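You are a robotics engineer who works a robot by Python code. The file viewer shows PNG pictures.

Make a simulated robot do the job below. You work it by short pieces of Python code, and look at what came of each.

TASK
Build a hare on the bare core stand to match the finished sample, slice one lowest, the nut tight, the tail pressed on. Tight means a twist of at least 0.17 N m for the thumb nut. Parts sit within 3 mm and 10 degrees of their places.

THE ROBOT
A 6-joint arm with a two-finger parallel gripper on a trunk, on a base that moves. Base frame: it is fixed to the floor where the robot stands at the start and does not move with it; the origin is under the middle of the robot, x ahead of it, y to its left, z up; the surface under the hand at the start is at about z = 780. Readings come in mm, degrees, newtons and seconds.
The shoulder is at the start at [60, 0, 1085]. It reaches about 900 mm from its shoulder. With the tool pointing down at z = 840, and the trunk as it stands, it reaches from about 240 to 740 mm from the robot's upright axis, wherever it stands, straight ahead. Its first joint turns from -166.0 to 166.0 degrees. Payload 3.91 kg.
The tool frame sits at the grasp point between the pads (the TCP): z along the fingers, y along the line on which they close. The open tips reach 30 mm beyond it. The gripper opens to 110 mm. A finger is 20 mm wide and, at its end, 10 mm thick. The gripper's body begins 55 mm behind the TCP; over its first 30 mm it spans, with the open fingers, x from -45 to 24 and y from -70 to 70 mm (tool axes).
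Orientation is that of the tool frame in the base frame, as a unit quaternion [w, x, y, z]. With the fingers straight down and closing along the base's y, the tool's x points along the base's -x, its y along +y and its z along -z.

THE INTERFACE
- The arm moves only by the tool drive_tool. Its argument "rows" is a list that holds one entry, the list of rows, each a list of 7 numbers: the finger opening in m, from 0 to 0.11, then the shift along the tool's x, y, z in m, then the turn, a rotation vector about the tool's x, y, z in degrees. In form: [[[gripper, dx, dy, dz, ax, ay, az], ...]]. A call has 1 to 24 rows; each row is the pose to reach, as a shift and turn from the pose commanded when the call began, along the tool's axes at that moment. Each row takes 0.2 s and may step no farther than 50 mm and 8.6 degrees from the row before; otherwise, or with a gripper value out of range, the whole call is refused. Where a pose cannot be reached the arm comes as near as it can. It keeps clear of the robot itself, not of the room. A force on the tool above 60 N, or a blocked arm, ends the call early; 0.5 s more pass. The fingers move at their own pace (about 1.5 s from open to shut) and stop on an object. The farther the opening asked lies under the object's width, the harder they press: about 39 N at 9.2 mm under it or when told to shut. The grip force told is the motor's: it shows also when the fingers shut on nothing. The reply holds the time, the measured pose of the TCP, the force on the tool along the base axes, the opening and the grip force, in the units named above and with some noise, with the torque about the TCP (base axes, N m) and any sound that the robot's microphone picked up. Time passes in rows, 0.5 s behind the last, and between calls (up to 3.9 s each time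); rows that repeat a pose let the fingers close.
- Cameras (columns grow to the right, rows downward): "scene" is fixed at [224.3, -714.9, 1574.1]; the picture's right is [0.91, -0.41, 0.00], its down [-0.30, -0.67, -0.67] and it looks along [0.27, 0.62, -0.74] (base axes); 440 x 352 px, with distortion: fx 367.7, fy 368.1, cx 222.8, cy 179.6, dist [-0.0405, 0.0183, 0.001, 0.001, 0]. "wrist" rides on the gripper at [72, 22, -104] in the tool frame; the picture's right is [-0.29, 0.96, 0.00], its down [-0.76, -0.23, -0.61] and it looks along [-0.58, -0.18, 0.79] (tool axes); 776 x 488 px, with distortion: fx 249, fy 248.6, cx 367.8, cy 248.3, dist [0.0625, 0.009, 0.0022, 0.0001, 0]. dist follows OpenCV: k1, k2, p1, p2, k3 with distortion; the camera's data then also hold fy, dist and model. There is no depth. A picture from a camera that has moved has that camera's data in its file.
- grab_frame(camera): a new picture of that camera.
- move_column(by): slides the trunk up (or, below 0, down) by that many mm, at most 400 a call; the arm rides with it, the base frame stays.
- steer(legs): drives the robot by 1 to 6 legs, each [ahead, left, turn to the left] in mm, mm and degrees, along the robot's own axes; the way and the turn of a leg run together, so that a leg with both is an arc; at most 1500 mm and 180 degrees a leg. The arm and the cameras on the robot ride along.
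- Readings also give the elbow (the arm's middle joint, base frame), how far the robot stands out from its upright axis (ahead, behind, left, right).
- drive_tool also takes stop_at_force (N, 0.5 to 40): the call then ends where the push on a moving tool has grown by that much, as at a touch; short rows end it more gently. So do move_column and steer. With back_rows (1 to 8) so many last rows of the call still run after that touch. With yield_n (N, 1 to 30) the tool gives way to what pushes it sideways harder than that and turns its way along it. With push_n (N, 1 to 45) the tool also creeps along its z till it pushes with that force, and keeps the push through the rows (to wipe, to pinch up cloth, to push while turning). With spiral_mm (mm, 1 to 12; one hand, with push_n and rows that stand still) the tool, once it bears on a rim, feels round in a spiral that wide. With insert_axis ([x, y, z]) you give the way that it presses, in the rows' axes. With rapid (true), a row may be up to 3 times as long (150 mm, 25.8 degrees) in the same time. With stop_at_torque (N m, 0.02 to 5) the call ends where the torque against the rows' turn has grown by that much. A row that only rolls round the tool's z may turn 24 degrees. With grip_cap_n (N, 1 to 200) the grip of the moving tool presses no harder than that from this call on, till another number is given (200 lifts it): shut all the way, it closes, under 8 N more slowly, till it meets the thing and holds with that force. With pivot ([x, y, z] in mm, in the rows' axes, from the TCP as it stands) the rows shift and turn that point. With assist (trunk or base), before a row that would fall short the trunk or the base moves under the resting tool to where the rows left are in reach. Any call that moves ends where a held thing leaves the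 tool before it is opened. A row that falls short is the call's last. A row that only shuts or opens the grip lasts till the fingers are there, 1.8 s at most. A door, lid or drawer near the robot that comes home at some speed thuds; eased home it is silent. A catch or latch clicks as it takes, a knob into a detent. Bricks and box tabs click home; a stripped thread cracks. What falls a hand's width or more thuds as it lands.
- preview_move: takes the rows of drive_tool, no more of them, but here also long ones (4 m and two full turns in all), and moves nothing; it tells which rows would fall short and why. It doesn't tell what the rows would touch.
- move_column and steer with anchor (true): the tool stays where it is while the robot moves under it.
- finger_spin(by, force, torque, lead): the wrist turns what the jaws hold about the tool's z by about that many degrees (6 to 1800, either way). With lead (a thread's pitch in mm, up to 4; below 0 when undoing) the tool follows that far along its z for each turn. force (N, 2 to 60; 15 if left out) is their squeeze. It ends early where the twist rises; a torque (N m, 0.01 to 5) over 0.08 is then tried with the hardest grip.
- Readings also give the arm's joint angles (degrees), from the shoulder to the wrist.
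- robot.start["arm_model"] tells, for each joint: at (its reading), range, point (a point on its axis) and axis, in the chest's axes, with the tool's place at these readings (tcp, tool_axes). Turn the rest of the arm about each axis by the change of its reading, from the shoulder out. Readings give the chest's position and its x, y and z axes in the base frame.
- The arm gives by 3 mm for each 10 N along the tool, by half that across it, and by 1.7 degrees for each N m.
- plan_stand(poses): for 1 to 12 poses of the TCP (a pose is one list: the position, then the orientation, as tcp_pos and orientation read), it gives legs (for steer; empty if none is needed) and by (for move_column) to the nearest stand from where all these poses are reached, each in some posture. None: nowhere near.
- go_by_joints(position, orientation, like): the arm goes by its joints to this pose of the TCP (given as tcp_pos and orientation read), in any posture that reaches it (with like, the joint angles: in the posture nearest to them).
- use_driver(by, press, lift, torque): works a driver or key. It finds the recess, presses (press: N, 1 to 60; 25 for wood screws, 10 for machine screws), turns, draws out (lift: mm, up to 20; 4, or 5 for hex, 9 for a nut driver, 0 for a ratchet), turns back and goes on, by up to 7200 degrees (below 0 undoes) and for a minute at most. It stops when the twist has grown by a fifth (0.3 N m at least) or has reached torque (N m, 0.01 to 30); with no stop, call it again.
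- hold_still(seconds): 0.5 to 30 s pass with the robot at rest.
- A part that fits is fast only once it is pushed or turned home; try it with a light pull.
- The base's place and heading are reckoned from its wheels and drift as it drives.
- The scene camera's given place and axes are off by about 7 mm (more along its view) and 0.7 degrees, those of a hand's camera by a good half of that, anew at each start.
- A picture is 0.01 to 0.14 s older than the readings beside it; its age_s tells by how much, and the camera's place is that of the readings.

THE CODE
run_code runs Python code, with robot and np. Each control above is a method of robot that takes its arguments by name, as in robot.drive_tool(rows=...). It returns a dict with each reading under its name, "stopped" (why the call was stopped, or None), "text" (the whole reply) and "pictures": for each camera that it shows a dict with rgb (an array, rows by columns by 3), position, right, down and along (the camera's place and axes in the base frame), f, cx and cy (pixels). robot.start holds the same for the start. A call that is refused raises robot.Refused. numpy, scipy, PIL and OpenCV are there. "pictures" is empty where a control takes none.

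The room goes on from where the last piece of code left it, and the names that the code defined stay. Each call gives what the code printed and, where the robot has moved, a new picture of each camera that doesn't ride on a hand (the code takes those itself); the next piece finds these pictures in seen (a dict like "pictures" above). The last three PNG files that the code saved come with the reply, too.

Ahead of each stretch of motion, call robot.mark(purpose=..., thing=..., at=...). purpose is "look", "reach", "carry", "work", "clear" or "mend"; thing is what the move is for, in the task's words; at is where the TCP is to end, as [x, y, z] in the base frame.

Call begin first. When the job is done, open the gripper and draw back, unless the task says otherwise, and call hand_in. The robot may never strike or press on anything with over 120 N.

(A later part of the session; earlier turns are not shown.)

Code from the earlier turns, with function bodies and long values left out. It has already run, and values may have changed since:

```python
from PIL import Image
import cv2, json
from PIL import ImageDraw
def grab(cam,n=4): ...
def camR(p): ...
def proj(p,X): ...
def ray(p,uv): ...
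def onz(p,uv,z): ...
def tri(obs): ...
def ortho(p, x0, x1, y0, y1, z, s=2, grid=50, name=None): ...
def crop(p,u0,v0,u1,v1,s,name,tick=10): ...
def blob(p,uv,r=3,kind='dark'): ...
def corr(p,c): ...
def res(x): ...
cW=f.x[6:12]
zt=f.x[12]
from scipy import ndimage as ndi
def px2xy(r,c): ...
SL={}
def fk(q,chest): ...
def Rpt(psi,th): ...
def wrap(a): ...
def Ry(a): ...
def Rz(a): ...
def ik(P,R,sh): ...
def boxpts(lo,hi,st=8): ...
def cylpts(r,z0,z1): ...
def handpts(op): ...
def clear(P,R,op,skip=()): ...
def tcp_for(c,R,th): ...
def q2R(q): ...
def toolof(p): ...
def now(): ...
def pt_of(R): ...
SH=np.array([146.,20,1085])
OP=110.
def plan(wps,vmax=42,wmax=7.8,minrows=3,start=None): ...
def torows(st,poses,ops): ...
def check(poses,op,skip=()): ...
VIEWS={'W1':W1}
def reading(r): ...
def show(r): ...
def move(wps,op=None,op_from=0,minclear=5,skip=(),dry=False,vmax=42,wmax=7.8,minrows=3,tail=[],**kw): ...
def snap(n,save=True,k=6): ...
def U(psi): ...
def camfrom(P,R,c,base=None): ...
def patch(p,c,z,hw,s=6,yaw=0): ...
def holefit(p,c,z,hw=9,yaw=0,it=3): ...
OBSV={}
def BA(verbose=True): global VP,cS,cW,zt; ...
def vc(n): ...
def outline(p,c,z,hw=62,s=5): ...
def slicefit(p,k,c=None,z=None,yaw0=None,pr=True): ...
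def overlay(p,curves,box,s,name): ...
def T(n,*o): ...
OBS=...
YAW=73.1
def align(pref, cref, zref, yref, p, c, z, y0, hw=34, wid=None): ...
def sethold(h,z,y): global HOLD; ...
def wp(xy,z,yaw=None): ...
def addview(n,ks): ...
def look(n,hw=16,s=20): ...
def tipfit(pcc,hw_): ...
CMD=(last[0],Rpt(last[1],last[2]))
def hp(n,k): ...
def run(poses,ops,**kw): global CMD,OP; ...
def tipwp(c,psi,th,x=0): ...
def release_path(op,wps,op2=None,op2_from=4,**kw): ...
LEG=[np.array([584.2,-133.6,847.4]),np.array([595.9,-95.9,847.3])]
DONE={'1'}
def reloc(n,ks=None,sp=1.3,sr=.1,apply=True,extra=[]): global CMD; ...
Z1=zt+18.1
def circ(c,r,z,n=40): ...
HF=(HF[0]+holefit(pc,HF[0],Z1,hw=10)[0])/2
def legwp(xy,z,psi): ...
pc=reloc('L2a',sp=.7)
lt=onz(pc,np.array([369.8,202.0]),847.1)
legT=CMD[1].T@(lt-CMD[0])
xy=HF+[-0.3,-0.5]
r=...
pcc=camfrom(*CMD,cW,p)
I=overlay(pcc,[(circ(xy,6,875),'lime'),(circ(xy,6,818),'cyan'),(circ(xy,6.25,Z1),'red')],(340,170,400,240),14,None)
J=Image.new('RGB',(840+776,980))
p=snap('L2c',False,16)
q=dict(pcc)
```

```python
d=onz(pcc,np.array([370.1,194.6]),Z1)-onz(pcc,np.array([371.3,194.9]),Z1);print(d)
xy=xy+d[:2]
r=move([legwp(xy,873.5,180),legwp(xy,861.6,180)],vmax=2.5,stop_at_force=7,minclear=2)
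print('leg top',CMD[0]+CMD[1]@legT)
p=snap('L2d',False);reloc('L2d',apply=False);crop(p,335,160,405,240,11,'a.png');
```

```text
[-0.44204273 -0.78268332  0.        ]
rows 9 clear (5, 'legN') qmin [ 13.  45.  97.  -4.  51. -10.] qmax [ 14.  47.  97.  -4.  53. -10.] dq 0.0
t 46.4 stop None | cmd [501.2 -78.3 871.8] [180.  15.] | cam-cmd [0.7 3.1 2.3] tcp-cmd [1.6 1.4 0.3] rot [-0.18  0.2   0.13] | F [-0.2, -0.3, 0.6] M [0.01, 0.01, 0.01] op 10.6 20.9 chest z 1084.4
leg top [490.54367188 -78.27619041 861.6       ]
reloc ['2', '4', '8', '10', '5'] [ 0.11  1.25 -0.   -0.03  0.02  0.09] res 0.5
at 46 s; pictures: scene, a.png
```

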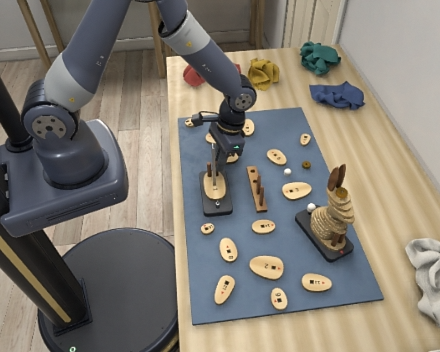

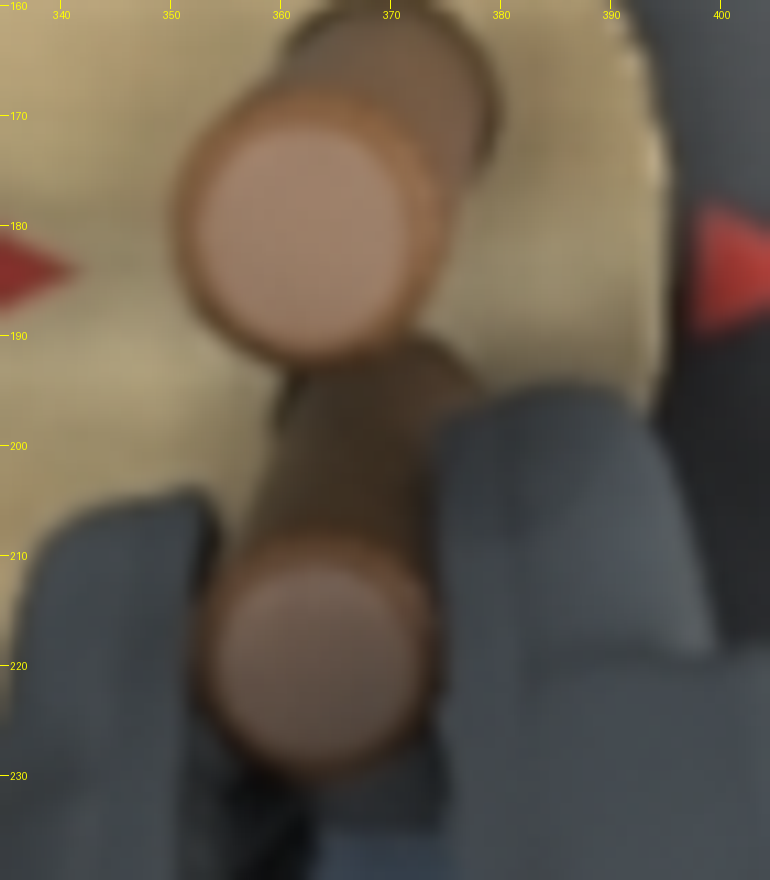

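```python
CMD=(CMD[0]+[0.1,0.9,0],CMD[1])
OBS['legF']=(491,-77.2,6,863)
ZG=789.4
def graspwp(k,d,th,off,dz=0,h=None,yaw=None,psi=None):
    h=SL[k]['h'] if h is None else h; yaw=SL[k]['yaw'] if yaw is None else yaw
    psi=wrap(yaw+d-135)+135 if psi is None else psi
    R=Rpt(psi,th); return (tcp_for(np.array([h[0],h[1],ZG+dz])-off*U(psi),R,th),psi,th)
# keep psi continuous in plan()
_pt=pt_of
def pt_of(R):
    ps,th=_pt(R); return (ps-360 if ps>305 else ps),th
for k in ['2','3','4','5','6','8','10','12','13','14','15','9']:
    for n in ['W1','W2','P1b','L2c']:
        try:
            pc=vc(n);uv=proj(pc,np.array([[*SL[k]['h'],zt]]))[0]
            if 30<uv[0]<740 and 30<uv[1]<260: print(n,end=' ');slicefit(pc,k)
        except Exception as e: print('-')
g=graspwp('2',0,40,6,50);print(g)
w=[(CMD[0]+[1,0,24],180,15),(CMD[0]+[35,-15,55],172,15),(np.array([545,-220,945]),105,22),(np.array([510,-330,915]),20,36),g]
move(w,dry=True,op=80)
```

```text
W1 slice 2 hole [ 500.87 -387.52] side 8.01 yaw -38.14 centroid along -15.0 across -0.01 front 23.0 rear -57.4 left 29.6 right -29.3 widest at -4.0
P1b slice 2 hole [ 500.89 -387.49] side 7.92 yaw -37.95 centroid along -14.8 across -0.07 front 23.0 rear -57.0 left 29.3 right -29.1 widest at -3.9
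W1 slice 3 hole [ 659.34 -204.21] side 7.94 yaw 170.08 centroid along -14.7 across -0.50 front 23.9 rear -58.6 left 28.0 right -28.6 widest at -2.4
W2 slice 3 hole [ 659.35 -204.25] side 8.44 yaw 170.54 centroid along -15.4 across -0.52 front 23.1 rear -59.0 left 28.0 right -28.7 widest at -2.2
P1b slice 3 hole [ 659.27 -204.23] side 8.11 yaw 170.42 centroid along -15.1 across -0.28 front 23.4 rear -58.8 left 28.2 right -28.3 widest at -2.8
W1 slice 4 hole [565.9   -7.38] side 7.84 yaw -11.54 centroid along -13.1 across -0.04 front 24.2 rear -54.8 left 27.1 right -27.0 widest at -2.5
W2 slice 4 hole [566.05  -7.28] side 8.40 yaw -11.08 centroid along -13.4 across -0.25 front 23.9 rear -55.0 left 26.7 right -27.2 widest at -3.7
L2c slice 4 hole [566.13  -7.42] side 8.55 yaw -10.81 centroid along -13.4 across 0.34 front 23.6 rear -55.0 left 26.8 right -26.2 widest at -3.0
W1 slice 5 hole [553.32  89.44] side 8.24 yaw 136.58 centroid along -10.9 across 0.45 front 24.8 rear -50.0 left 25.5 right -24.5 widest at -2.3
W2 -
L2c slice 5 hole [553.24  89.39] side 8.61 yaw 136.62 centroid along -10.8 across 0.05 front 24.8 rear -49.9 left 25.1 right -25.0 widest at -2.5
W1 slice 6 hole [689.63 -62.81] side 7.94 yaw 99.27 centroid along -7.2 across 0.78 front 26.2 rear -43.0 left 24.2 right -22.7 widest at -3.2
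W2 slice 6 hole [689.52 -62.8 ] side 8.34 yaw 92.03 centroid along -5.9 across 0.25 front 26.1 rear -42.9 left 23.1 right -24.0 widest at -3.3
W1 slice 8 hole [ 424.07 -304.11] side 8.11 yaw 81.09 centroid along 5.5 across 0.01 front 39.8 rear -27.0 left 20.0 right -20.0 widest at 1.7
P1b slice 8 hole [ 424.1  -304.11] side 8.24 yaw 81.31 centroid along 5.5 across -0.07 front 39.5 rear -27.0 left 19.9 right -20.0 widest at 2.0
L2c slice 8 hole [ 424.05 -304.02] side 8.33 yaw 81.08 centroid along 5.3 across -0.10 front 39.4 rear -27.1 left 19.8 right -20.0 widest at 0.5
W1 slice 10 hole [ 400.23 -220.94] side 8.19 yaw 0.49 centroid along 2.3 across 0.27 front 19.7 rear -13.9 left 14.3 right -13.9 widest at -0.0
P1b slice 10 hole [ 400.22 -221.01] side 8.11 yaw -8.79 centroid along 30.4 across 21.36 front 66.2 rear -14.0 left 70.5 right -23.8 widest at 57.0
L2c slice 10 hole [ 400.15 -220.95] side 8.45 yaw 1.46 centroid along 2.5 across 0.12 front 19.8 rear -13.9 left 14.1 right -14.0 widest at 0.5
W1 slice 12 hole [ 385.38 -376.67] side 8.09 yaw -136.56 centroid along 14.8 across -0.57 front 52.8 rear -18.4 left 17.9 right -18.7 widest at 4.2
P1b slice 12 hole [ 385.23 -376.62] side 8.15 yaw -137.38 centroid along 11.2 across -0.36 front 41.5 rear -18.5 left 18.0 right -18.9 widest at 3.6
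W1 slice 13 hole [ 561.88 -455.54] side 7.84 yaw -31.94 centroid along 8.9 across 0.53 front 44.2 rear -23.9 left 21.6 right -21.1 widest at 1.3
P1b slice 13 hole [ 561.87 -455.35] side 7.70 yaw -31.75 centroid along 9.5 across 0.26 front 44.7 rear -22.5 left 21.4 right -21.2 widest at 1.0
W1 slice 14 hole [ 532.74 -273.5 ] side 7.60 yaw -18.56 centroid along 1.9 across 0.02 front 32.3 rear -27.4 left 20.2 right -20.4 widest at -0.2
P1b slice 14 hole [ 532.82 -273.65] side 7.84 yaw -18.60 centroid along 1.9 across -0.15 front 31.9 rear -27.4 left 20.0 right -20.2 widest at -0.2
W1 slice 15 hole [531.53 191.49] side 8.13 yaw 3.32 centroid along -6.7 across 0.01 front 19.9 rear -36.5 left 20.2 right -20.3 widest at -2.3
W2 slice 15 hole [531.43 191.41] side 8.31 yaw -8.08 centroid along -9.3 across -3.46 front 20.0 rear -35.6 left 19.4 right -22.7 widest at -10.6
W1 slice 9 hole [ 473.22 -462.24] side 7.80 yaw 81.62 centroid along -30.7 across 2.51 front 29.9 rear -70.1 left 61.2 right -70.1 widest at -30.4
(array([ 486.81681862, -376.70783239,  868.80920939]), np.float64(-37.44538299927157), 40)
rows 32 clear (11, 'post') qmin [ 13.  42.  73.  -4.  15. -10.] qmax [ 58.  51. 101. 137.  75.  67.] dq 16.0
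at 46 s; pictures: none, as the robot has not moved
```

```python
for k,y,wd,wi in [('2',-38.0,58.6,-4),('3',170.4,56.6,-2.4),('4',-11.1,54,-3),('5',136.6,50,-2.4),('6',99,47,-3.2),('7',62,45,0),('8',81.1,40,1.5),('9',74,34,0),('10',1,28,0.3),('11',-134.6,30,3),('12',-137,36.6,4),('13',-31.8,42.7,1),('14',-18.6,40.5,0),('15',3.3,40.5,-2.3)]:
    SL[k].update(yaw=y,w=wd,wid=wi)
robot.mark(purpose='clear',thing='second leg',at=(CMD[0]+[1,0,24]).round().tolist())
r=run([CMD],[24])
g=graspwp('2',0,40,6,45);w[-1]=g
robot.mark(purpose='reach',thing='slice two',at=graspwp('2',0,40,6)[0].round().tolist())
r=move(w,op=80,op_from=14)
p=snap('G2a');pc=reloc('G2a',sp=.8);f2=slicefit(pc,'2')
```

```text
t 47.1 stop None | cmd [501.3 -77.4 871.8] [180.  15.] | cam-cmd [0.5 1.  0.5] tcp-cmd [ 1.4 -0.   0.4] rot [0.27 0.05 0.11] | F [0.2, 0.5, -0.2] M [0.02, 0.0, -0.05] op 25.0 0.1 chest z 1084.4
   > mean force: [0.4, -0.47, 0.01]
rows 32 clear (11, 'post') qmin [ 13.  42.  73.  -4.  15. -10.] qmax [ 58.  52. 101. 140.  75.  67.] dq 17.0
t 54.5 stop None | cmd [ 486.9 -376.6  863.8] [-38.  40.] | cam-cmd [0.4 0.6 0.8] tcp-cmd [ 0.4 -0.9  0.4] rot [ 0.16  0.16 -0.04] | F [0.0, 0.0, 0.4] M [0.02, 0.03, 0.01] op 80.0 0.0 chest z 1084.0
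reloc ['2', '3', '9', '13'] [-2.19 -0.65 -0.63 -0.02  0.04 -0.07] res 0.4
slice 2 hole [ 500.79 -387.44] side 8.89 yaw -22.74 centroid along -9.9 across 1.62 front 23.5 rear -54.2 left 31.6 right -28.9 widest at -10.6
at 55 s; pictures: scene, w.png
```

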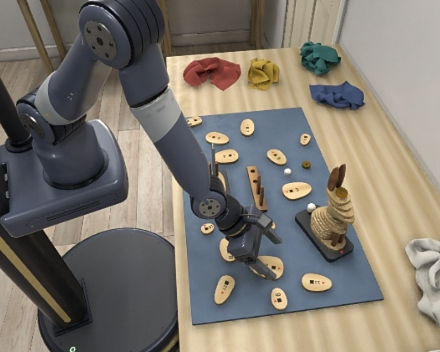

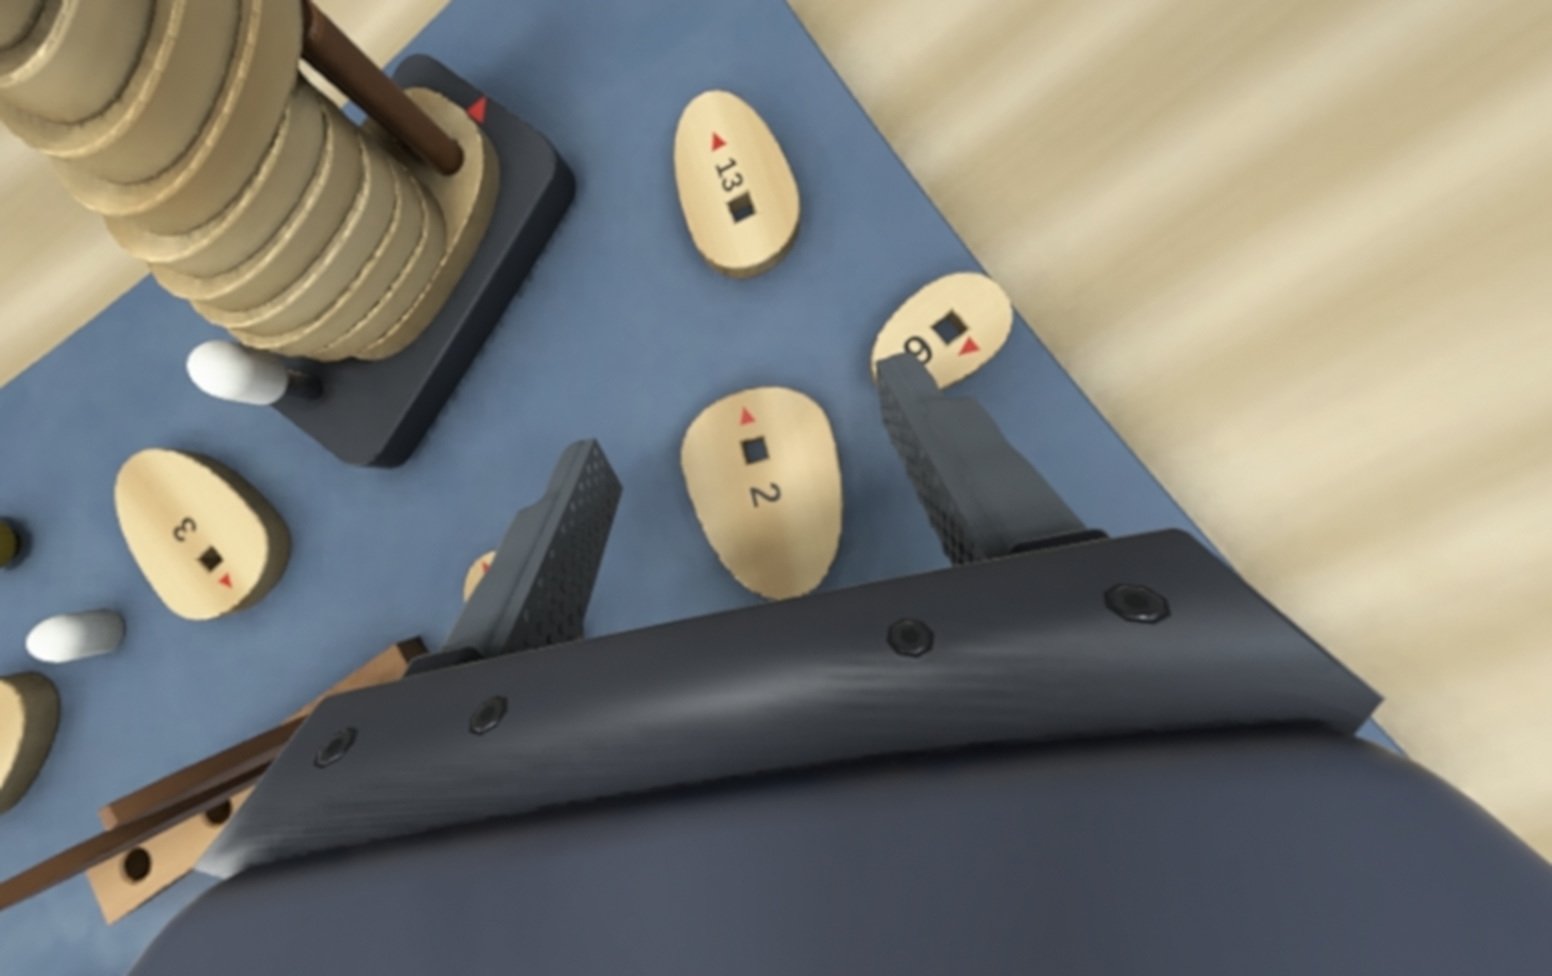

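```python
CMD=VIEWS['G2a']['cmd']
def outline(p,c,z,hw=64,s=5):
    im,X=patch(p,c,z,hw,s); im=ndi.gaussian_filter(im,(1,1,0)); rat=(im[...,0]-im[...,2])/(im[...,0]+im[...,2]+1)
    m=ndi.binary_fill_holes((rat>.06)&(im[...,0]>118)); m=ndi.binary_opening(m,iterations=4); lab,_=ndi.label(m); n=m.shape[0]//2
    mm=lab==lab[n,n]; cs,_=cv2.findContours(mm.astype(np.uint8),cv2.RETR_EXTERNAL,cv2.CHAIN_APPROX_NONE); q=max(cs,key=len)[:,0]
    return X[q[:,1],q[:,0]],X[mm]
def addview(n,ks):
    pc=vc(n)
    for k in ks:
        h=holefit(pc,SL[k]['h'],zt)
        if h is not None and np.linalg.norm(h[0]-SL[k]['h'])<3.5: OBSV[n,k]=h[2]
for n,ks in [('P1b',['2','3','8','10','12','14']),('P1d',['3','10']),('L1a',['3','4','15']),('L1c',['3','14']),('L2a',['4','14','7','5']),('L2c',['2','4','8','10','5']),('G2a',['2','3','9','13'])]: addview(n,ks)
BA();print()
pcc=camfrom(*CMD,cW,p);f2=slicefit(pcc,'2');slicefit(pcc,'13')
ortho(pcc,440,620,-510,-330,zt,6,10,'a.png');
```

```text
cost 30.406788741867206 279 cS [ 9.58  1.75 -2.71  0.85  0.38 -0.53] cW [-0.89 -2.91  8.38  0.31 -0.27  0.18] [0.21 0.36 0.53 0.06 0.06 0.07] z 796.3124029961227 0.6571056661917669 fing [ 9.78710229 29.26916209] [-0.1 -1.   0.5  0.6 -1.   0.4  0.3 -0.8]
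G1a [-0.58  0.57  0.41 -0.05 -0.03 -0.08]
G2a [-1.24 -0.49 -0.02 -0.    0.02 -0.08]
L1a [ 0.53  0.55  0.47  0.   -0.04 -0.  ]
L1c [ 0.19  0.31 -0.28  0.03  0.02  0.05]
L2a [-0.18 -0.53 -0.47  0.01  0.01  0.09]
L2c [ 0.2   1.01 -0.17 -0.04  0.01  0.07]
P1a [ 0.71 -0.13  0.28  0.01 -0.09  0.13]
P1b [ 0.2   0.14 -0.36  0.04 -0.07  0.02]
P1d [ 0.4  -0.13 -0.37  0.02  0.01  0.03]
W0 [-2.16 -0.25  0.15 -0.03 -0.03  0.03]
W1 [-0.28 -0.43 -0.14  0.    0.   -0.05]
W2 [-0.07 -0.15 -0.14  0.07  0.06 -0.15]
W3 [-0.14 -0.4   0.74 -0.08  0.07 -0.01]
1 [795.1  74.3 796.4]; 2 [ 501.5 -387.1  796.4]; 3 [ 659.5 -203.8  796.3]; 4 [565.9  -7.4 796.3]; 5 [553.   89.2 796.2]; 6 [689.6 -62.5 796.1]; 7 [669.8  84.8 796.5]; 8 [ 424.7 -304.   796.3]; 9 [ 474.1 -462.   796.3]; 10 [ 400.6 -221.1  796.3]; 11 [816.5 -32.2 796.2]; 12 [ 386.1 -376.6  796.3]; 13 [ 562.5 -454.8  796.5]; 14 [ 533.2 -273.5  796.3]; 15 [531.  191.1 796.4]; 
slice 2 hole [ 502.77 -386.62] side 8.89 yaw -37.10 centroid along -14.3 across -0.22 front 23.2 rear -56.2 left 29.0 right -29.5 widest at -2.6
slice 13 hole [ 564.04 -454.25] side 8.40 yaw -31.16 centroid along 9.5 across 0.19 front 45.2 rear -23.4 left 21.4 right -21.4 widest at 2.2
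at 55 s; pictures: a.png
```

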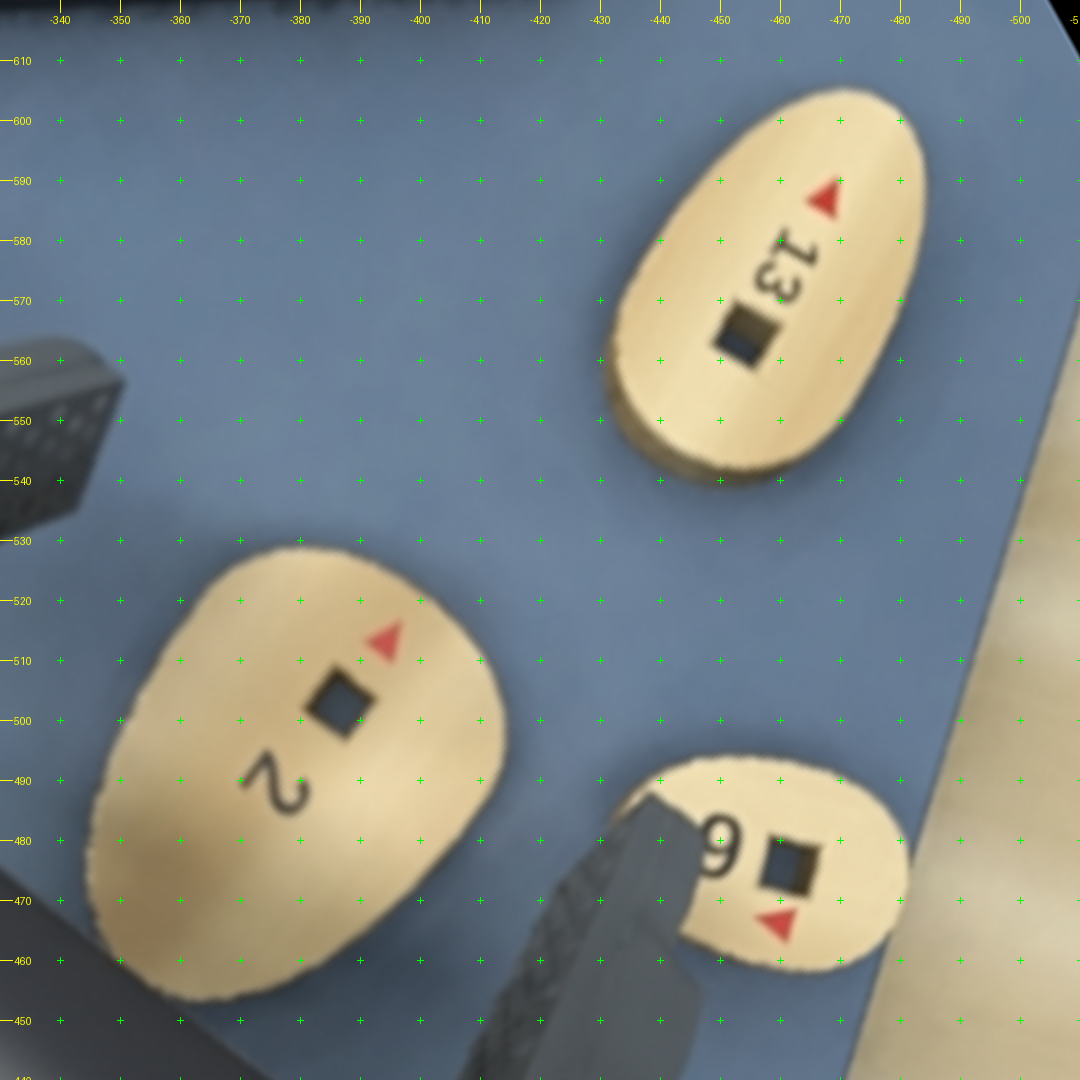

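```python
for k,(a,b) in {'2':(23,57),'3':(23,59),'4':(24,55),'5':(25,50),'6':(26,43),'7':(45,36),'8':(40,27),'9':(30,20),'10':(20,14),'11':(36,15),'12':(53,19),'13':(45,23),'14':(32,27),'15':(20,37)}.items(): SL[k].update(front=a,rear=b)
def egg(k):
    s_=SL[k];t=np.linspace(0,2*np.pi,60);e=2/2.4
    a=np.sign(np.cos(t))*np.abs(np.cos(t))**e*np.where(np.cos(t)>0,s_['front'],s_['rear']);b=np.sign(np.sin(t))*np.abs(np.sin(t))**e*s_['w']/2
    return s_['h']+a[:,None]*U(s_['yaw'])[:2]+b[:,None]*U(s_['yaw']+90)[:2]
def nclear(g,op,k):
    H=handpts(op)@Rpt(g[1],g[2]).T+g[0];H=H[H[:,2]<zt+5]
    return min((round(np.linalg.norm(H[:,None,:2]-egg(j)[None],axis=-1).min()),j) for j in SL if j not in DONE and j!=k)
def pick(k,d,th,off,f,op=None,squeeze=7.5,**kw):
    global REF
    REF=(camfrom(*CMD,cW,VIEWS['G%sa'%k]),f['h'],zt,f['yaw'])
    g=graspwp(k,d,th,off,h=f['h'],yaw=f['yaw'],psi=pt_of(CMD[1])[0]+wrap(f['yaw']+d-pt_of(CMD[1])[0]))
    op=op or SL[k]['w']+15; print('neighbour',nclear(g,op,k)); assert nclear(g,op,k)[0]>=3
    r=move([g],op=op if abs(op-OP)>3 else OP,vmax=22,tail=[SL[k]['w']-squeeze],**kw)
    p=snap('G%sb'%k,False); pcc=camfrom(*CMD,cW,p)
    hc=holefit(pcc,f['h'],zt)[0]; h,y,e=align(*REF,pcc,hc,zt,f['yaw']); print('held: hole',hc.round(2),h.round(2),'moved',(hc-f['h']).round(2),'yaw %.2f (%.2f) e %.3f'%(y,y-f['yaw'],e))
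    sethold(hc,zt,y); DONE.add(k)
    assert SL[k]['w']-4<r['opening']<SL[k]['w']+2
    return r
f2['yaw']=-37.7
r=pick('2',0,40,6,f2)
Image.fromarray(VIEWS['G2b']['rgb']).save('w.png')
```

```text
neighbour (2, '9')
Traceback (most recent call last):
  File "code40", line 22, in <module>
    r=pick('2',0,40,6,f2)
  File "code40", line 14, in pick
    op=op or SL[k]['w']+15; print('neighbour',nclear(g,op,k)); assert nclear(g,op,k)[0]>=3
                                                                      ^^^^^^^^^^^^^^^^^^^^
AssertionError
at 55 s; pictures: none, as the robot has not moved
```

```python
r=pick('2',0,40,6,f2,op=69)
Image.fromarray(VIEWS['G2b']['rgb']).save('w.png')
```

```text
neighbour (4, '9')
rows 5 clear (77, 'sbody') qmin [ 53.  53.  99. 142.  16.  17.] qmax [ 53.  59. 101. 149.  19.  26.] dq 3.0
t 56.6 stop None | cmd [ 488.8 -375.8  818.8] [-37.7  40. ] | cam-cmd [1.5 3.4 1.8] tcp-cmd [ 1.5 -0.8  1.1] rot [ 0.22  0.17 -0.3 ] | F [1.1, -0.6, 2.7] M [0.04, -0.03, -0.02] op 56.7 22.9 chest z 1084.1
held: hole [ 502.21 -385.68] [ 502.32 -385.66] moved [-0.57  0.95] yaw -36.88 (0.82) e 0.037
{'hT': array([-1.7486392 , -0.40032932, 27.90021255]), 'dpsi': np.float64(-0.8194156161045711), 'th': np.float64(40.0)}
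at 57 s; pictures: scene, w.png
```

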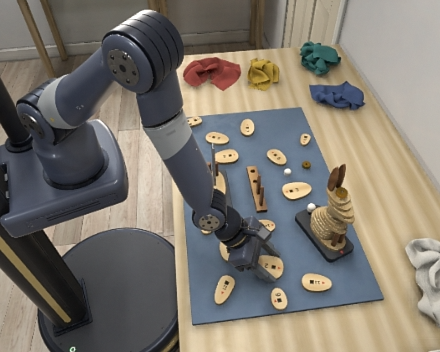

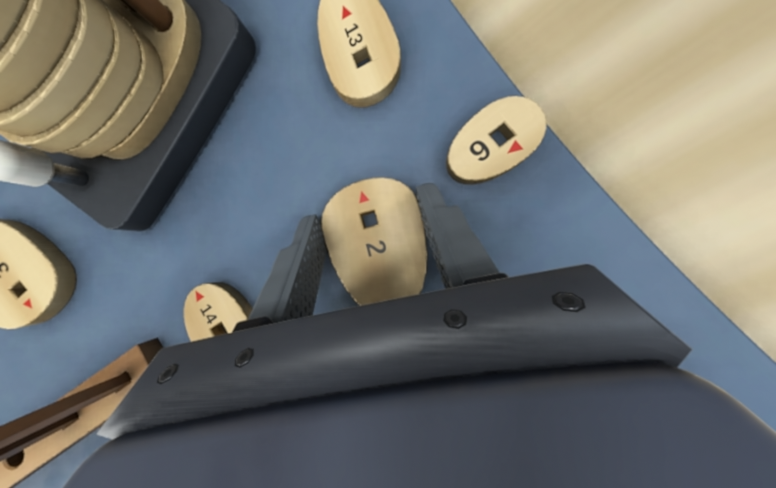

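```python
ZG=789.8
POST=np.array([471.7,-108.1]);ZTOP=968.0
def wp(xy,z,yaw=None):
    psi=(YAW if yaw is None else yaw)+HOLD['dpsi']; R=Rpt(psi,HOLD['th'])
    return (np.array([xy[0],xy[1],z])-R@HOLD['hT'],psi,HOLD['th'])
TH=9.75
def seatz(k): return zt+18.1+(int(k)-1)*TH
robot.mark(purpose='carry',thing='slice two',at=wp(POST,seatz(2))[0].round().tolist())
r=move([(CMD[0]+[0,0,35],-34,40),(np.array([478,-290,950]),20,40),wp(POST-45*U(YAW)[:2],ZTOP+20)])
def pre(n):
    p=snap(n,False);pcc=camfrom(*CMD,cW,p)
    im,X=patch(pcc,POST,ZTOP,12,22,YAW); I=Image.fromarray(np.clip(im,0,255).astype(np.uint8)); d=ImageDraw.Draw(I); c=12*22
    d.ellipse([c-2.2*22,c-2.2*22,c+2.2*22,c+2.2*22],outline='lime'); d.point([(c,c)],fill='red')
    J=Image.new('RGB',(528+776,528));J.paste(I,(0,0));J.paste(Image.fromarray(p['rgb']),(528,0));J.save('a.png')
    hw_=CMD[0]+CMD[1]@HOLD['hT']; h=holefit(pcc,hw_,hw_[2])[0]; print('slip',(h-hw_[:2]).round(2),align(*REF,pcc,h,hw_[2],pt_of(CMD[1])[0]-HOLD['dpsi'])[1])
    return pcc
pcc=pre('P2a')
```

```text
rows 18 clear (47, 'post') qmin [49. 33. 96. 34. 17. 21.] qmax [ 60.  57. 100. 145.  76.  61.] dq 23.0
t 60.5 stop None | cmd [ 453.9 -167.1 1010.5] [72.3 40. ] | cam-cmd [1.2 2.2 2.1] tcp-cmd [ 0.2 -1.3 -0.8] rot [-0.04 -0.16  0.07] | F [0.4, -1.1, -0.1] M [-0.02, 0.01, -0.01] op 56.7 22.2 chest z 1084.0
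slip [-1.18  1.91] 73.45942014927601
at 61 s; pictures: scene, a.png
```

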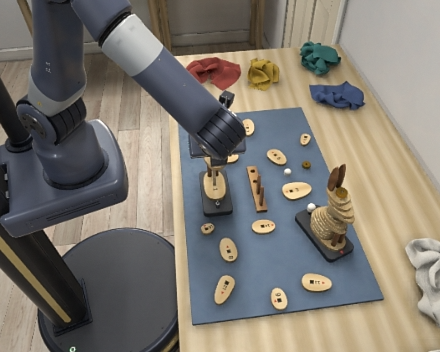

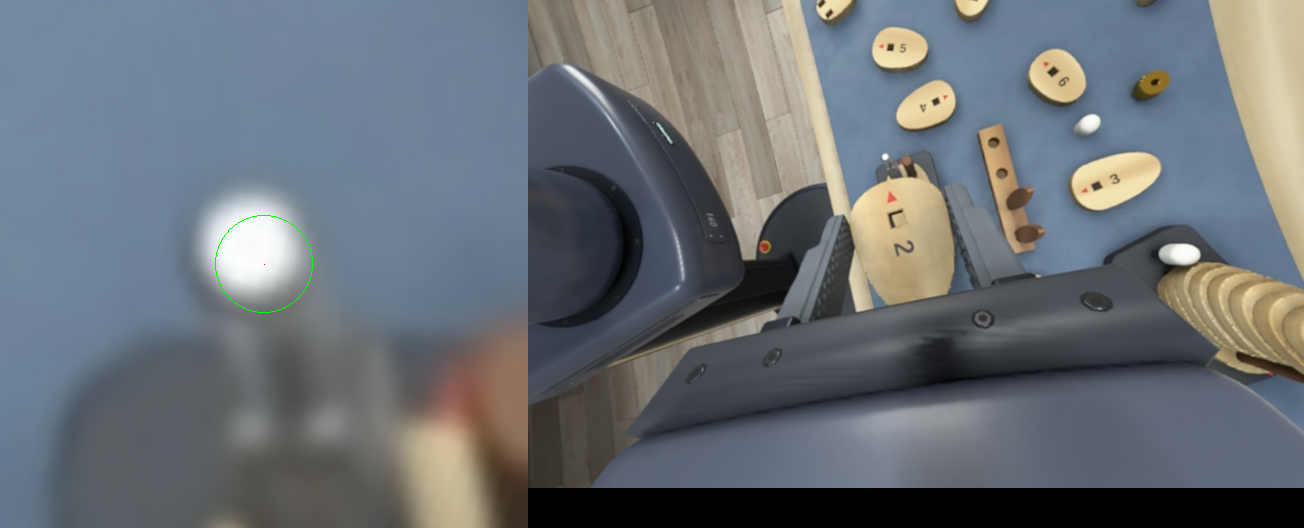

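```python
def redpos(p,box=(330,150,410,300)):
    im=p['rgb'][box[1]:box[3],box[0]:box[2]].astype(float); a=(im[...,0]-im[...,1])/(im[...,0]+im[...,1]+1); return a
def slip(n0,n1):
    p0=VIEWS[n0];c0_=camfrom(*p0['cmd'],cW,p0);h0=p0['cmd'][0]+p0['cmd'][1]@HOLD['hT'];y0=pt_of(p0['cmd'][1])[0]-HOLD['dpsi']
    p1=VIEWS[n1];c1_=camfrom(*p1['cmd'],cW,p1);h1=p1['cmd'][0]+p1['cmd'][1]@HOLD['hT'];y1=pt_of(p1['cmd'][1])[0]-HOLD['dpsi']
    out=[]
    for c,h,y in((c0_,h0,y0),(c1_,h1,y1)):
        im,X=patch(c,h,h[2],32,5,y);a=(im[...,0]-im[...,1])/(im[...,0]+im[...,1]+1)
        f=(X-h)@U(y);l=(X-h)@U(y+90);a=a*((np.abs(l)<14)&(f>-6)&(np.maximum(np.abs(f),np.abs(l))>5.2))
        if out: a=a*(np.hypot(f-out[0][0],l-out[0][1])<7)
        i=np.unravel_index(ndi.gaussian_filter(a,5).argmax(),a.shape);w_=np.clip(a-.6*a[i],0,None)*(np.hypot(f-f[i],l-l[i])<6)
        out.append(np.array([(w_*f).sum(),(w_*l).sum()])/w_.sum())
    print('arrow',out[0].round(2),'slip',(out[1]-out[0]).round(2)); return out[1]-out[0]
def pretip(pcc):
    im,X=patch(pcc,POST,ZTOP,5.5,12,YAW); B=im.min(-1); m=B>(B.max()+np.percentile(B,30))/2; lab,_=ndi.label(m); mm=lab==lab[np.unravel_index(ndi.gaussian_filter(B,10).argmax(),B.shape)]
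    t=X[mm].mean(0)[:2]; print('pre tip',t.round(2),'dia %.1f'%(2*np.sqrt(mm.sum()/144/np.pi))); return t
s_=slip('G2b','P2a'); assert np.abs(s_).max()<.5
PX=pretip(pcc)
def enter(k,PX):
    r=move([wp(PX-6*U(pt_of(CMD[1])[0])[:2],ZTOP+18),wp(PX,ZTOP+13)],vmax=22)
    r=move([wp(PX,ZTOP+0.3)],vmax=6,stop_at_force=4,minclear=0)
    pcc,hw_=look('P%sb'%k); return r,pcc,hw_
r,pcc,hw_=enter('2',PX); t,hc=tipfit(pcc,hw_)
```

```text
arrow [12.75  0.22] slip [ 0.11 -0.01]
pre tip [ 471.39 -107.13] dia 4.2
rows 5 clear (24, 'post') qmin [44. 31. 98. 35. 72. 42.] qmax [ 49.  33. 102.  38.  76.  44.] dq 2.0
t 61.8 stop None | cmd [ 466.7 -123.1 1003.5] [72.3 40. ] | cam-cmd [0.6 1.9 1.5] tcp-cmd [-1.8 -0.  -0.7] rot [-0.07 -0.19 -0.04] | F [0.6, 0.0, 0.1] M [0.03, -0.01, 0.01] op 56.7 22.7 chest z 1084.0
rows 5 clear (23, 'post') qmin [ 44.  31. 102.  38.  70.  42.] qmax [ 44.  33. 102.  38.  71.  44.] dq 1.0
t 63.1 stop None | cmd [ 466.7 -123.1  990.8] [72.3 40. ] | cam-cmd [1.3 0.5 2.1] tcp-cmd [0.2 0.5 0.1] rot [-0.07 -0.23  0.  ] | F [-0.2, -0.3, -0.8] M [-0.01, 0.0, 0.01] op 56.7 22.6 chest z 1084.0
tip dia 4.3 tip-hole front,left [0.17 0.12] hole shift [ 0.35 -0.04] tip at [ 471.47 -106.61]
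at 63 s; pictures: scene, a.png
```

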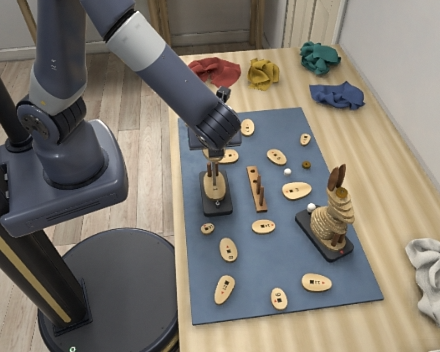

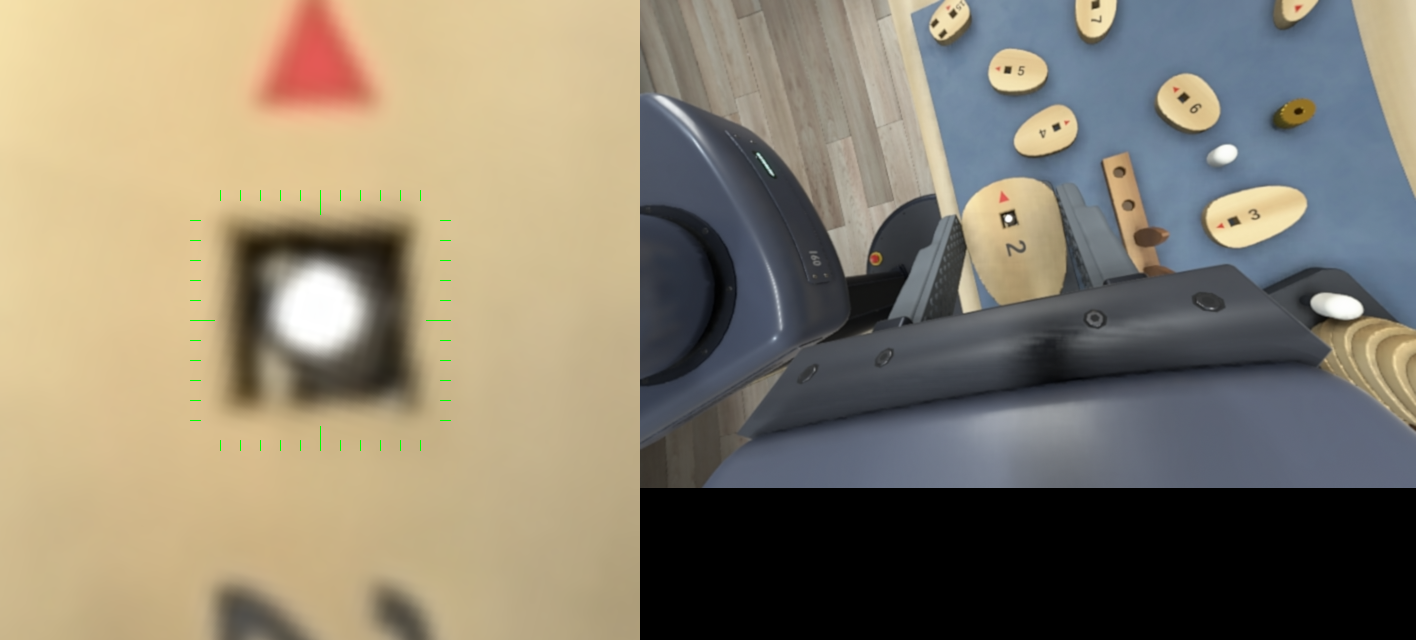

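```python
def lower(k,PX,extra=-0.3,thr=7):
    r=move([wp(PX,ZTOP-5),wp(PX,seatz(k)+extra)],vmax=9,stop_at_force=thr,minclear=0)
    hw_=CMD[0]+CMD[1]@HOLD['hT']; print('slice top',hw_.round(2),'expected',round(seatz(k),2))
    p=snap('P%sc'%k,False); Image.fromarray(p['rgb']).save('w.png'); return r
PX=hw_[:2]+0.3*U(YAW)[:2]+0.1*U(YAW+90)[:2]
r=lower('2',PX,extra=-0.8)
```

```text
rows 19 clear (11, 'post') qmin [ 44.  33. 102.  38.  54.  27.] qmax [ 44.  54. 103.  45.  70.  42.] dq 1.0
t 69.5 stop None | cmd [ 466.7 -122.7  845.9] [72.3 40. ] | cam-cmd [1.7 0.7 3.5] tcp-cmd [-0.2 -0.4  0.7] rot [-0.21 -0.18  0.04] | F [0.5, -2.0, 3.1] M [-0.07, 0.06, 0.01] op 56.7 22.9 chest z 1084.1
slice top [ 471.38 -106.81  823.36] expected 824.16
at 69 s; pictures: scene, w.png
```

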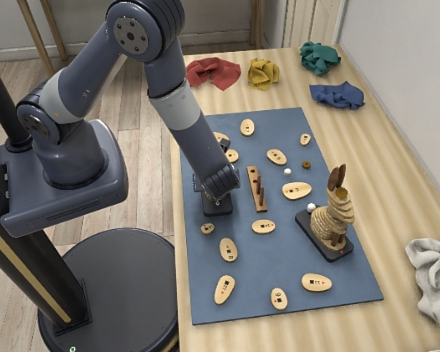

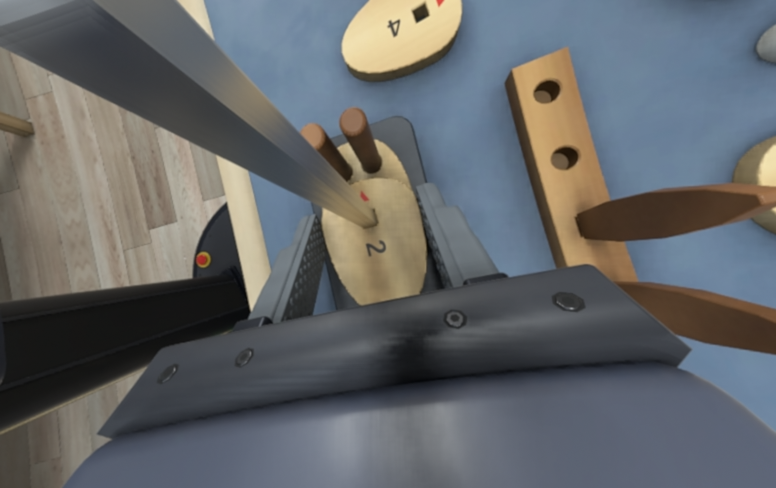

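```python
NAMES={str(i+1):n for i,n in enumerate('one two three four five six seven eight nine ten eleven twelve thirteen fourteen fifteen'.split())}
def hover(k):
    p=snap('G%sa'%k,False);pcc=camfrom(*CMD,cW,p);f=slicefit(pcc,k)
    im,X=patch(pcc,f['h'],zt,60,5,f['yaw']); I=Image.fromarray(np.clip(im,0,255).astype(np.uint8)); d=ImageDraw.Draw(I)
    d.line([(300,0),(300,600)],fill='lime')
    for c in f['C'][::6]:
        q=c[:2]-f['h']; d.point([(300-5*q@U(f['yaw']+90)[:2],300-5*q@U(f['yaw'])[:2])],fill='red')
    J=Image.new('RGB',(600+776,600));J.paste(I,(0,0));J.paste(Image.fromarray(p['rgb']),(600,0));J.save('a.png')
    print('map diff',(f['h']-SL[k]['h']).round(1),'yaw diff %.1f'%wrap(f['yaw']-SL[k]['yaw']))
    return f
def letgo(kprev,k,g,mids,op=None,op_from=5,dry=False,back=None,**kw):
    ps,th=pt_of(CMD[1]); op=op or SL[k]['w']+13
    back=back or [(CMD[0]-10*U(ps)+[0,0,14],ps,th),(CMD[0]-45*U(ps)+[0,0,55],ps,th)]
    w=back+mids+[(g[0]+[0,0,42],g[1],g[2])]
    move(w,dry=True,op=max(op,SL[kprev]['w']+12)); print('grasp clear',clear(g[0],Rpt(g[1],g[2]),op),nclear(g,op,k),ik(g[0],Rpt(g[1],g[2]),SH)[0].round())
    if dry: return
    st,poses=plan(w,start=CMD); ok,cl=check(poses,max(op,SL[kprev]['w']+12)); assert ok and cl[0]>=kw.get('minclear',5)
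    robot.mark(purpose='clear',thing='slice '+NAMES[kprev],at=back[-1][0].round().tolist())
    run([CMD],[SL[kprev]['w']+12])
    robot.mark(purpose='reach',thing='slice '+NAMES[k],at=g[0].round().tolist())
    move(w,op=op if abs(op-OP)>3 else OP,op_from=op_from,**kw)
    return hover(k)
g=graspwp('3',0,29,10)
f=letgo('2','3',g,[(np.array([560,-190,935]),120,33)])
```

```text
rows 17 clear (21, 'post') qmin [ 21.  47.  23.  -6.  56. -11.] qmax [ 49.  83. 101.  44. 103.  34.] dq 6.0
grasp clear (11, 'tail') (54, '6') [ 21.  87.  21.  -6. 100. -11.]
rows 17 clear (21, 'post') qmin [ 21.  47.  23.  -6.  56. -11.] qmax [ 49.  83. 101.  44. 103.  34.] dq 6.0
t 70.0 stop None | cmd [ 466.7 -122.7  845.9] [72.3 40. ] | cam-cmd [0.1 1.8 2. ] tcp-cmd [ 0.8  0.5 -0.1] rot [-0.12 -0.15  0.04] | F [-0.3, -0.9, 1.0] M [0.01, 0.04, 0.03] op 70.5 0.0 chest z 1084.0
   > mean force: [0.24, -0.57, 1.25]
rows 17 clear (21, 'post') qmin [ 21.  47.  23.  -6.  56. -11.] qmax [ 49.  83. 101.  44. 103.  34.] dq 6.0
t 73.7 stop None | cmd [ 675.1 -206.5  862.9] [170.4  29. ] | cam-cmd [1.1 1.9 2.4] tcp-cmd [ 0.5  1.3 -0.5] rot [-0.04  0.15  0.1 ] | F [0.6, -1.1, -0.3] M [0.01, 0.01, -0.02] op 70.5 0.0 chest z 1084.8
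slice 3 hole [ 658.6 -203.9] side 8.77 yaw 171.88 centroid along -15.2 across 0.18 front 23.0 rear -58.2 left 28.3 right -28.0 widest at -2.8
map diff [-0.9 -0.1] yaw diff 1.5
at 74 s; pictures: scene, a.png
```

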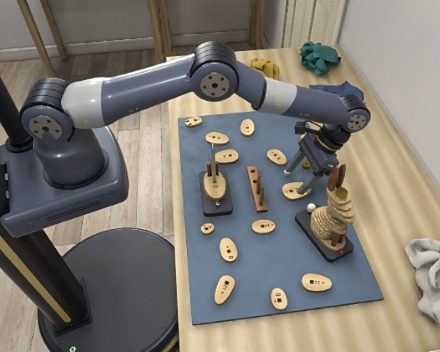

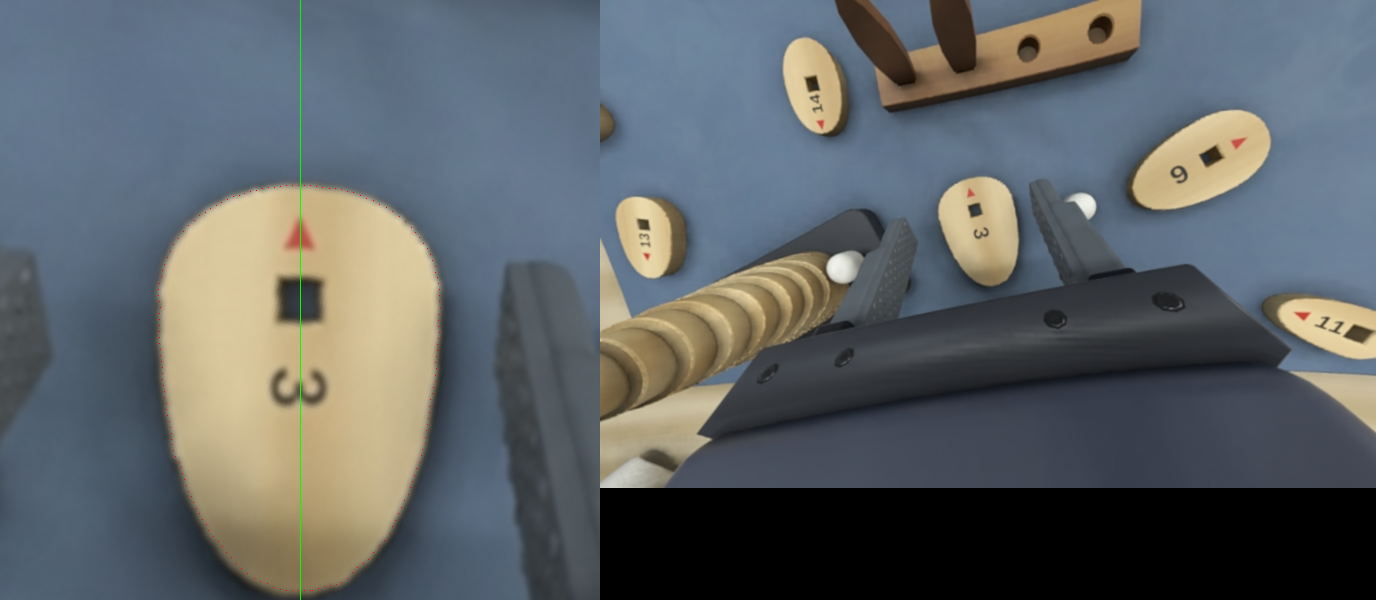

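```python
PXS={0:PX.copy()}
def carry(k,mids,PX,lift=38,lead=None):
    robot.mark(purpose='carry',thing='slice '+NAMES[k],at=wp(PX,seatz(k))[0].round().tolist())
    ps,th=pt_of(CMD[1]); e=wp(PX,ZTOP+14)
    prev=mids[-1][0] if mids else CMD[0]; u=(prev-e[0])*[1,1,0]; u/=np.linalg.norm(u)
    w=[(CMD[0]+[0,0,lift],ps,th)]+mids+[(e[0]+u*45+[0,0,14],e[1]+np.clip(((mids[-1][1] if mids else ps)-e[1])*.15,-12,12),th),(e[0]+u*6+[0,0,7],e[1],th),e]
    st,poses=plan(w,start=CMD)
    s_=SL[k]; t=np.linspace(0,2*np.pi,80); worst=(1e9,'')
    for P,R in [(a[0]+(b[0]-a[0])*x,b[1]) for a,b in zip(poses,poses[1:]) for x in (0,.33,.66)]:
        h=P+R@HOLD['hT']; y=pt_of(R)[0]-HOLD['dpsi']
        E=np.concatenate([h+f_*(np.cos(t)*np.where(np.cos(t)>0,s_['front'],s_['rear']))[:,None]*U(y)+f_*(np.sin(t)*s_['w']/2)[:,None]*U(y+90)-[0,0,10] for f_ in (1.05,.7,.35)])
        for n,(x,y_,r_,z) in OBS.items():
            dr=np.hypot(E[:,0]-x,E[:,1]-y_)-r_; dz=E[:,2]-z; dd=np.where((dr>0)&(dz>0),np.hypot(dr,dz),np.maximum(dr,dz)).min()
            if dd<worst[0]: worst=(round(dd,1),n)
    print('held clearance',worst); assert worst[0]>=3
    move(w)
    p=snap('P%sa'%k,False); s_=slip('G%sb'%k,'P%sa'%k); assert np.abs(s_).max()<.7
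    r=move([wp(PX,ZTOP+0.3)],vmax=6,stop_at_force=4,minclear=0)
    pcc,hw_=look('P%sb'%k); t,hc=tipfit(pcc,hw_)
    h=hw_[:2]+s_[0]*U(YAW)[:2]+s_[1]*U(YAW+90)[:2]; d=t-h; print('correction front,left',np.round([d@U(YAW)[:2],d@U(YAW+90)[:2]],2),'->',(hw_[:2]+d).round(2))
    return r,hw_[:2]+d
r=pick('3',0,29,10,f)
r,PX=carry('3',[(np.array([590,-185,945]),135,29)],PXS[0])
```

```text
neighbour (52, '6')
rows 5 clear (10, 'tail') qmin [ 21.  83.  22.  -6. 100. -12.] qmax [ 21.  87.  23.  -6. 102. -12.] dq 1.0
t 76.0 stop None | cmd [ 674.2 -206.1  820.9] [171.9  29. ] | cam-cmd [0.5 0.2 1. ] tcp-cmd [ 0.5  0.2 -0.2] rot [-0.15 -0.07  0.1 ] | F [0.6, 0.3, 0.1] M [0.0, 0.02, 0.0] op 54.8 23.1 chest z 1084.8
held: hole [ 658.68 -204.15] [ 658.65 -204.12] moved [ 0.08 -0.25] yaw 172.35 (0.47) e 0.046
{'hT': array([ 1.8060448 , -0.23459159, 29.09821503]), 'dpsi': np.float64(-0.47471469212564443), 'th': np.float64(29.000000000000004)}
held clearance (np.float64(6.3), 'post')
rows 17 clear (18, 'tail') qmin [ 21.  26.  22.  -6.  65. -13.] qmax [ 39.  85. 103.  30. 102.  53.] dq 8.0
t 79.8 stop None | cmd [ 466.9 -121.9 1006.6] [72.6 29. ] | cam-cmd [0.6 1.3 2.5] tcp-cmd [-0.3 -0.1  0.3] rot [ 0.2  -0.08 -0.16] | F [-0.1, -0.6, -0.6] M [0.0, 0.02, 0.02] op 54.8 22.9 chest z 1084.1
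arrow [12.46  0.11] slip [-0.01 -0.02]
rows 5 clear (22, 'post') qmin [ 39.  27. 103.  30.  63.  51.] qmax [ 39.  28. 104.  30.  65.  52.] dq 1.0
t 81.2 stop None | cmd [ 466.9 -121.9  992.9] [72.6 29. ] | cam-cmd [0.7 2.6 2.1] tcp-cmd [0.3 0.3 0.5] rot [ 0.17 -0.07 -0.13] | F [0.1, -0.6, -0.6] M [0.02, -0.01, -0.02] op 54.8 23.3 chest z 1084.1
tip dia 4.2 tip-hole front,left [-1.34 -0.84] hole shift [0.08 0.17] tip at [ 471.66 -108.21]
correction front,left [-1.24 -0.65] -> [ 471.64 -108.19]
at 81 s; pictures: scene, a.png
```

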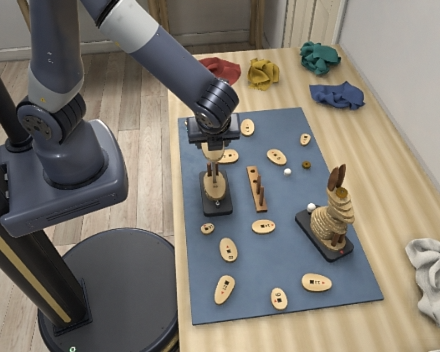

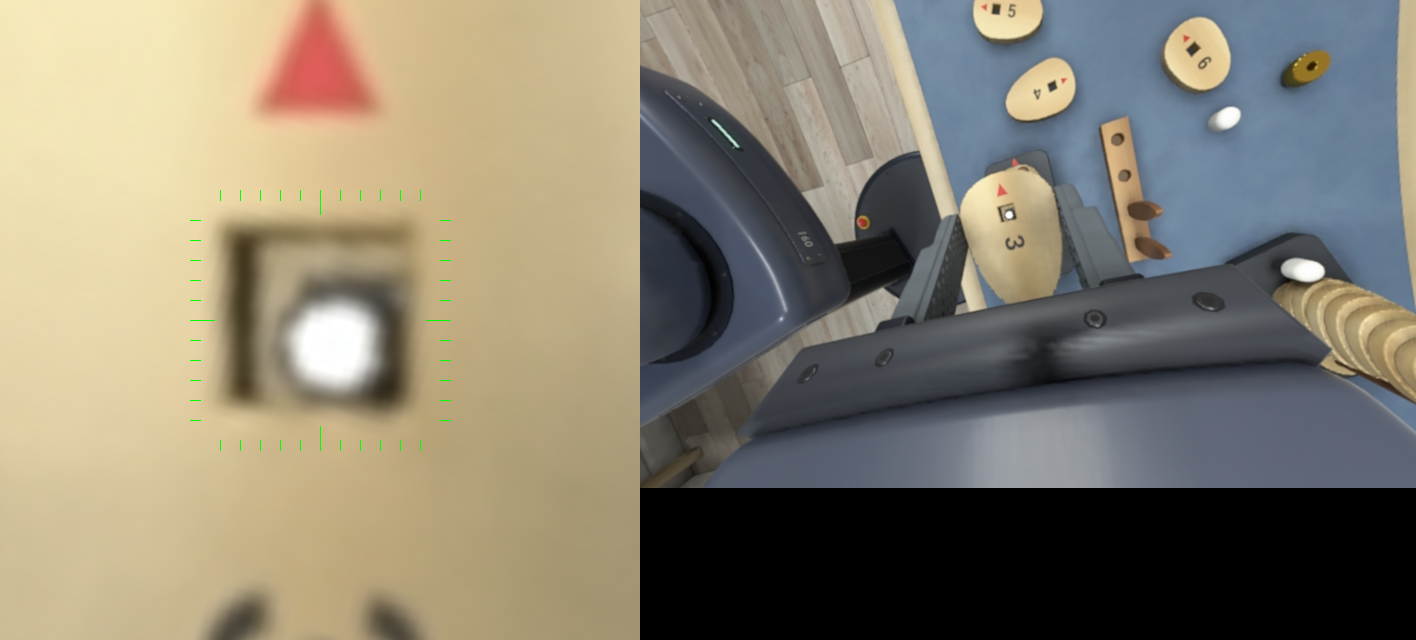

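```python
r=lower('3',PX,extra=-0.6)
```

```text
rows 18 clear (16, 'post') qmin [ 39.  29. 104.  30.  46.  36.] qmax [ 39.  48. 106.  39.  63.  50.] dq 1.0
t 87.2 stop None | cmd [ 467.2 -123.2  857.9] [72.6 29. ] | cam-cmd [1.1 1.5 1.9] tcp-cmd [0.  0.9 0.9] rot [0.24 0.02 0.03] | F [-2.0, -0.3, 0.5] M [0.07, 0.06, 0.02] op 54.8 23.7 chest z 1084.1
slice top [ 471.64 -108.19  833.31] expected 833.91
at 87 s; pictures: scene, w.png
```

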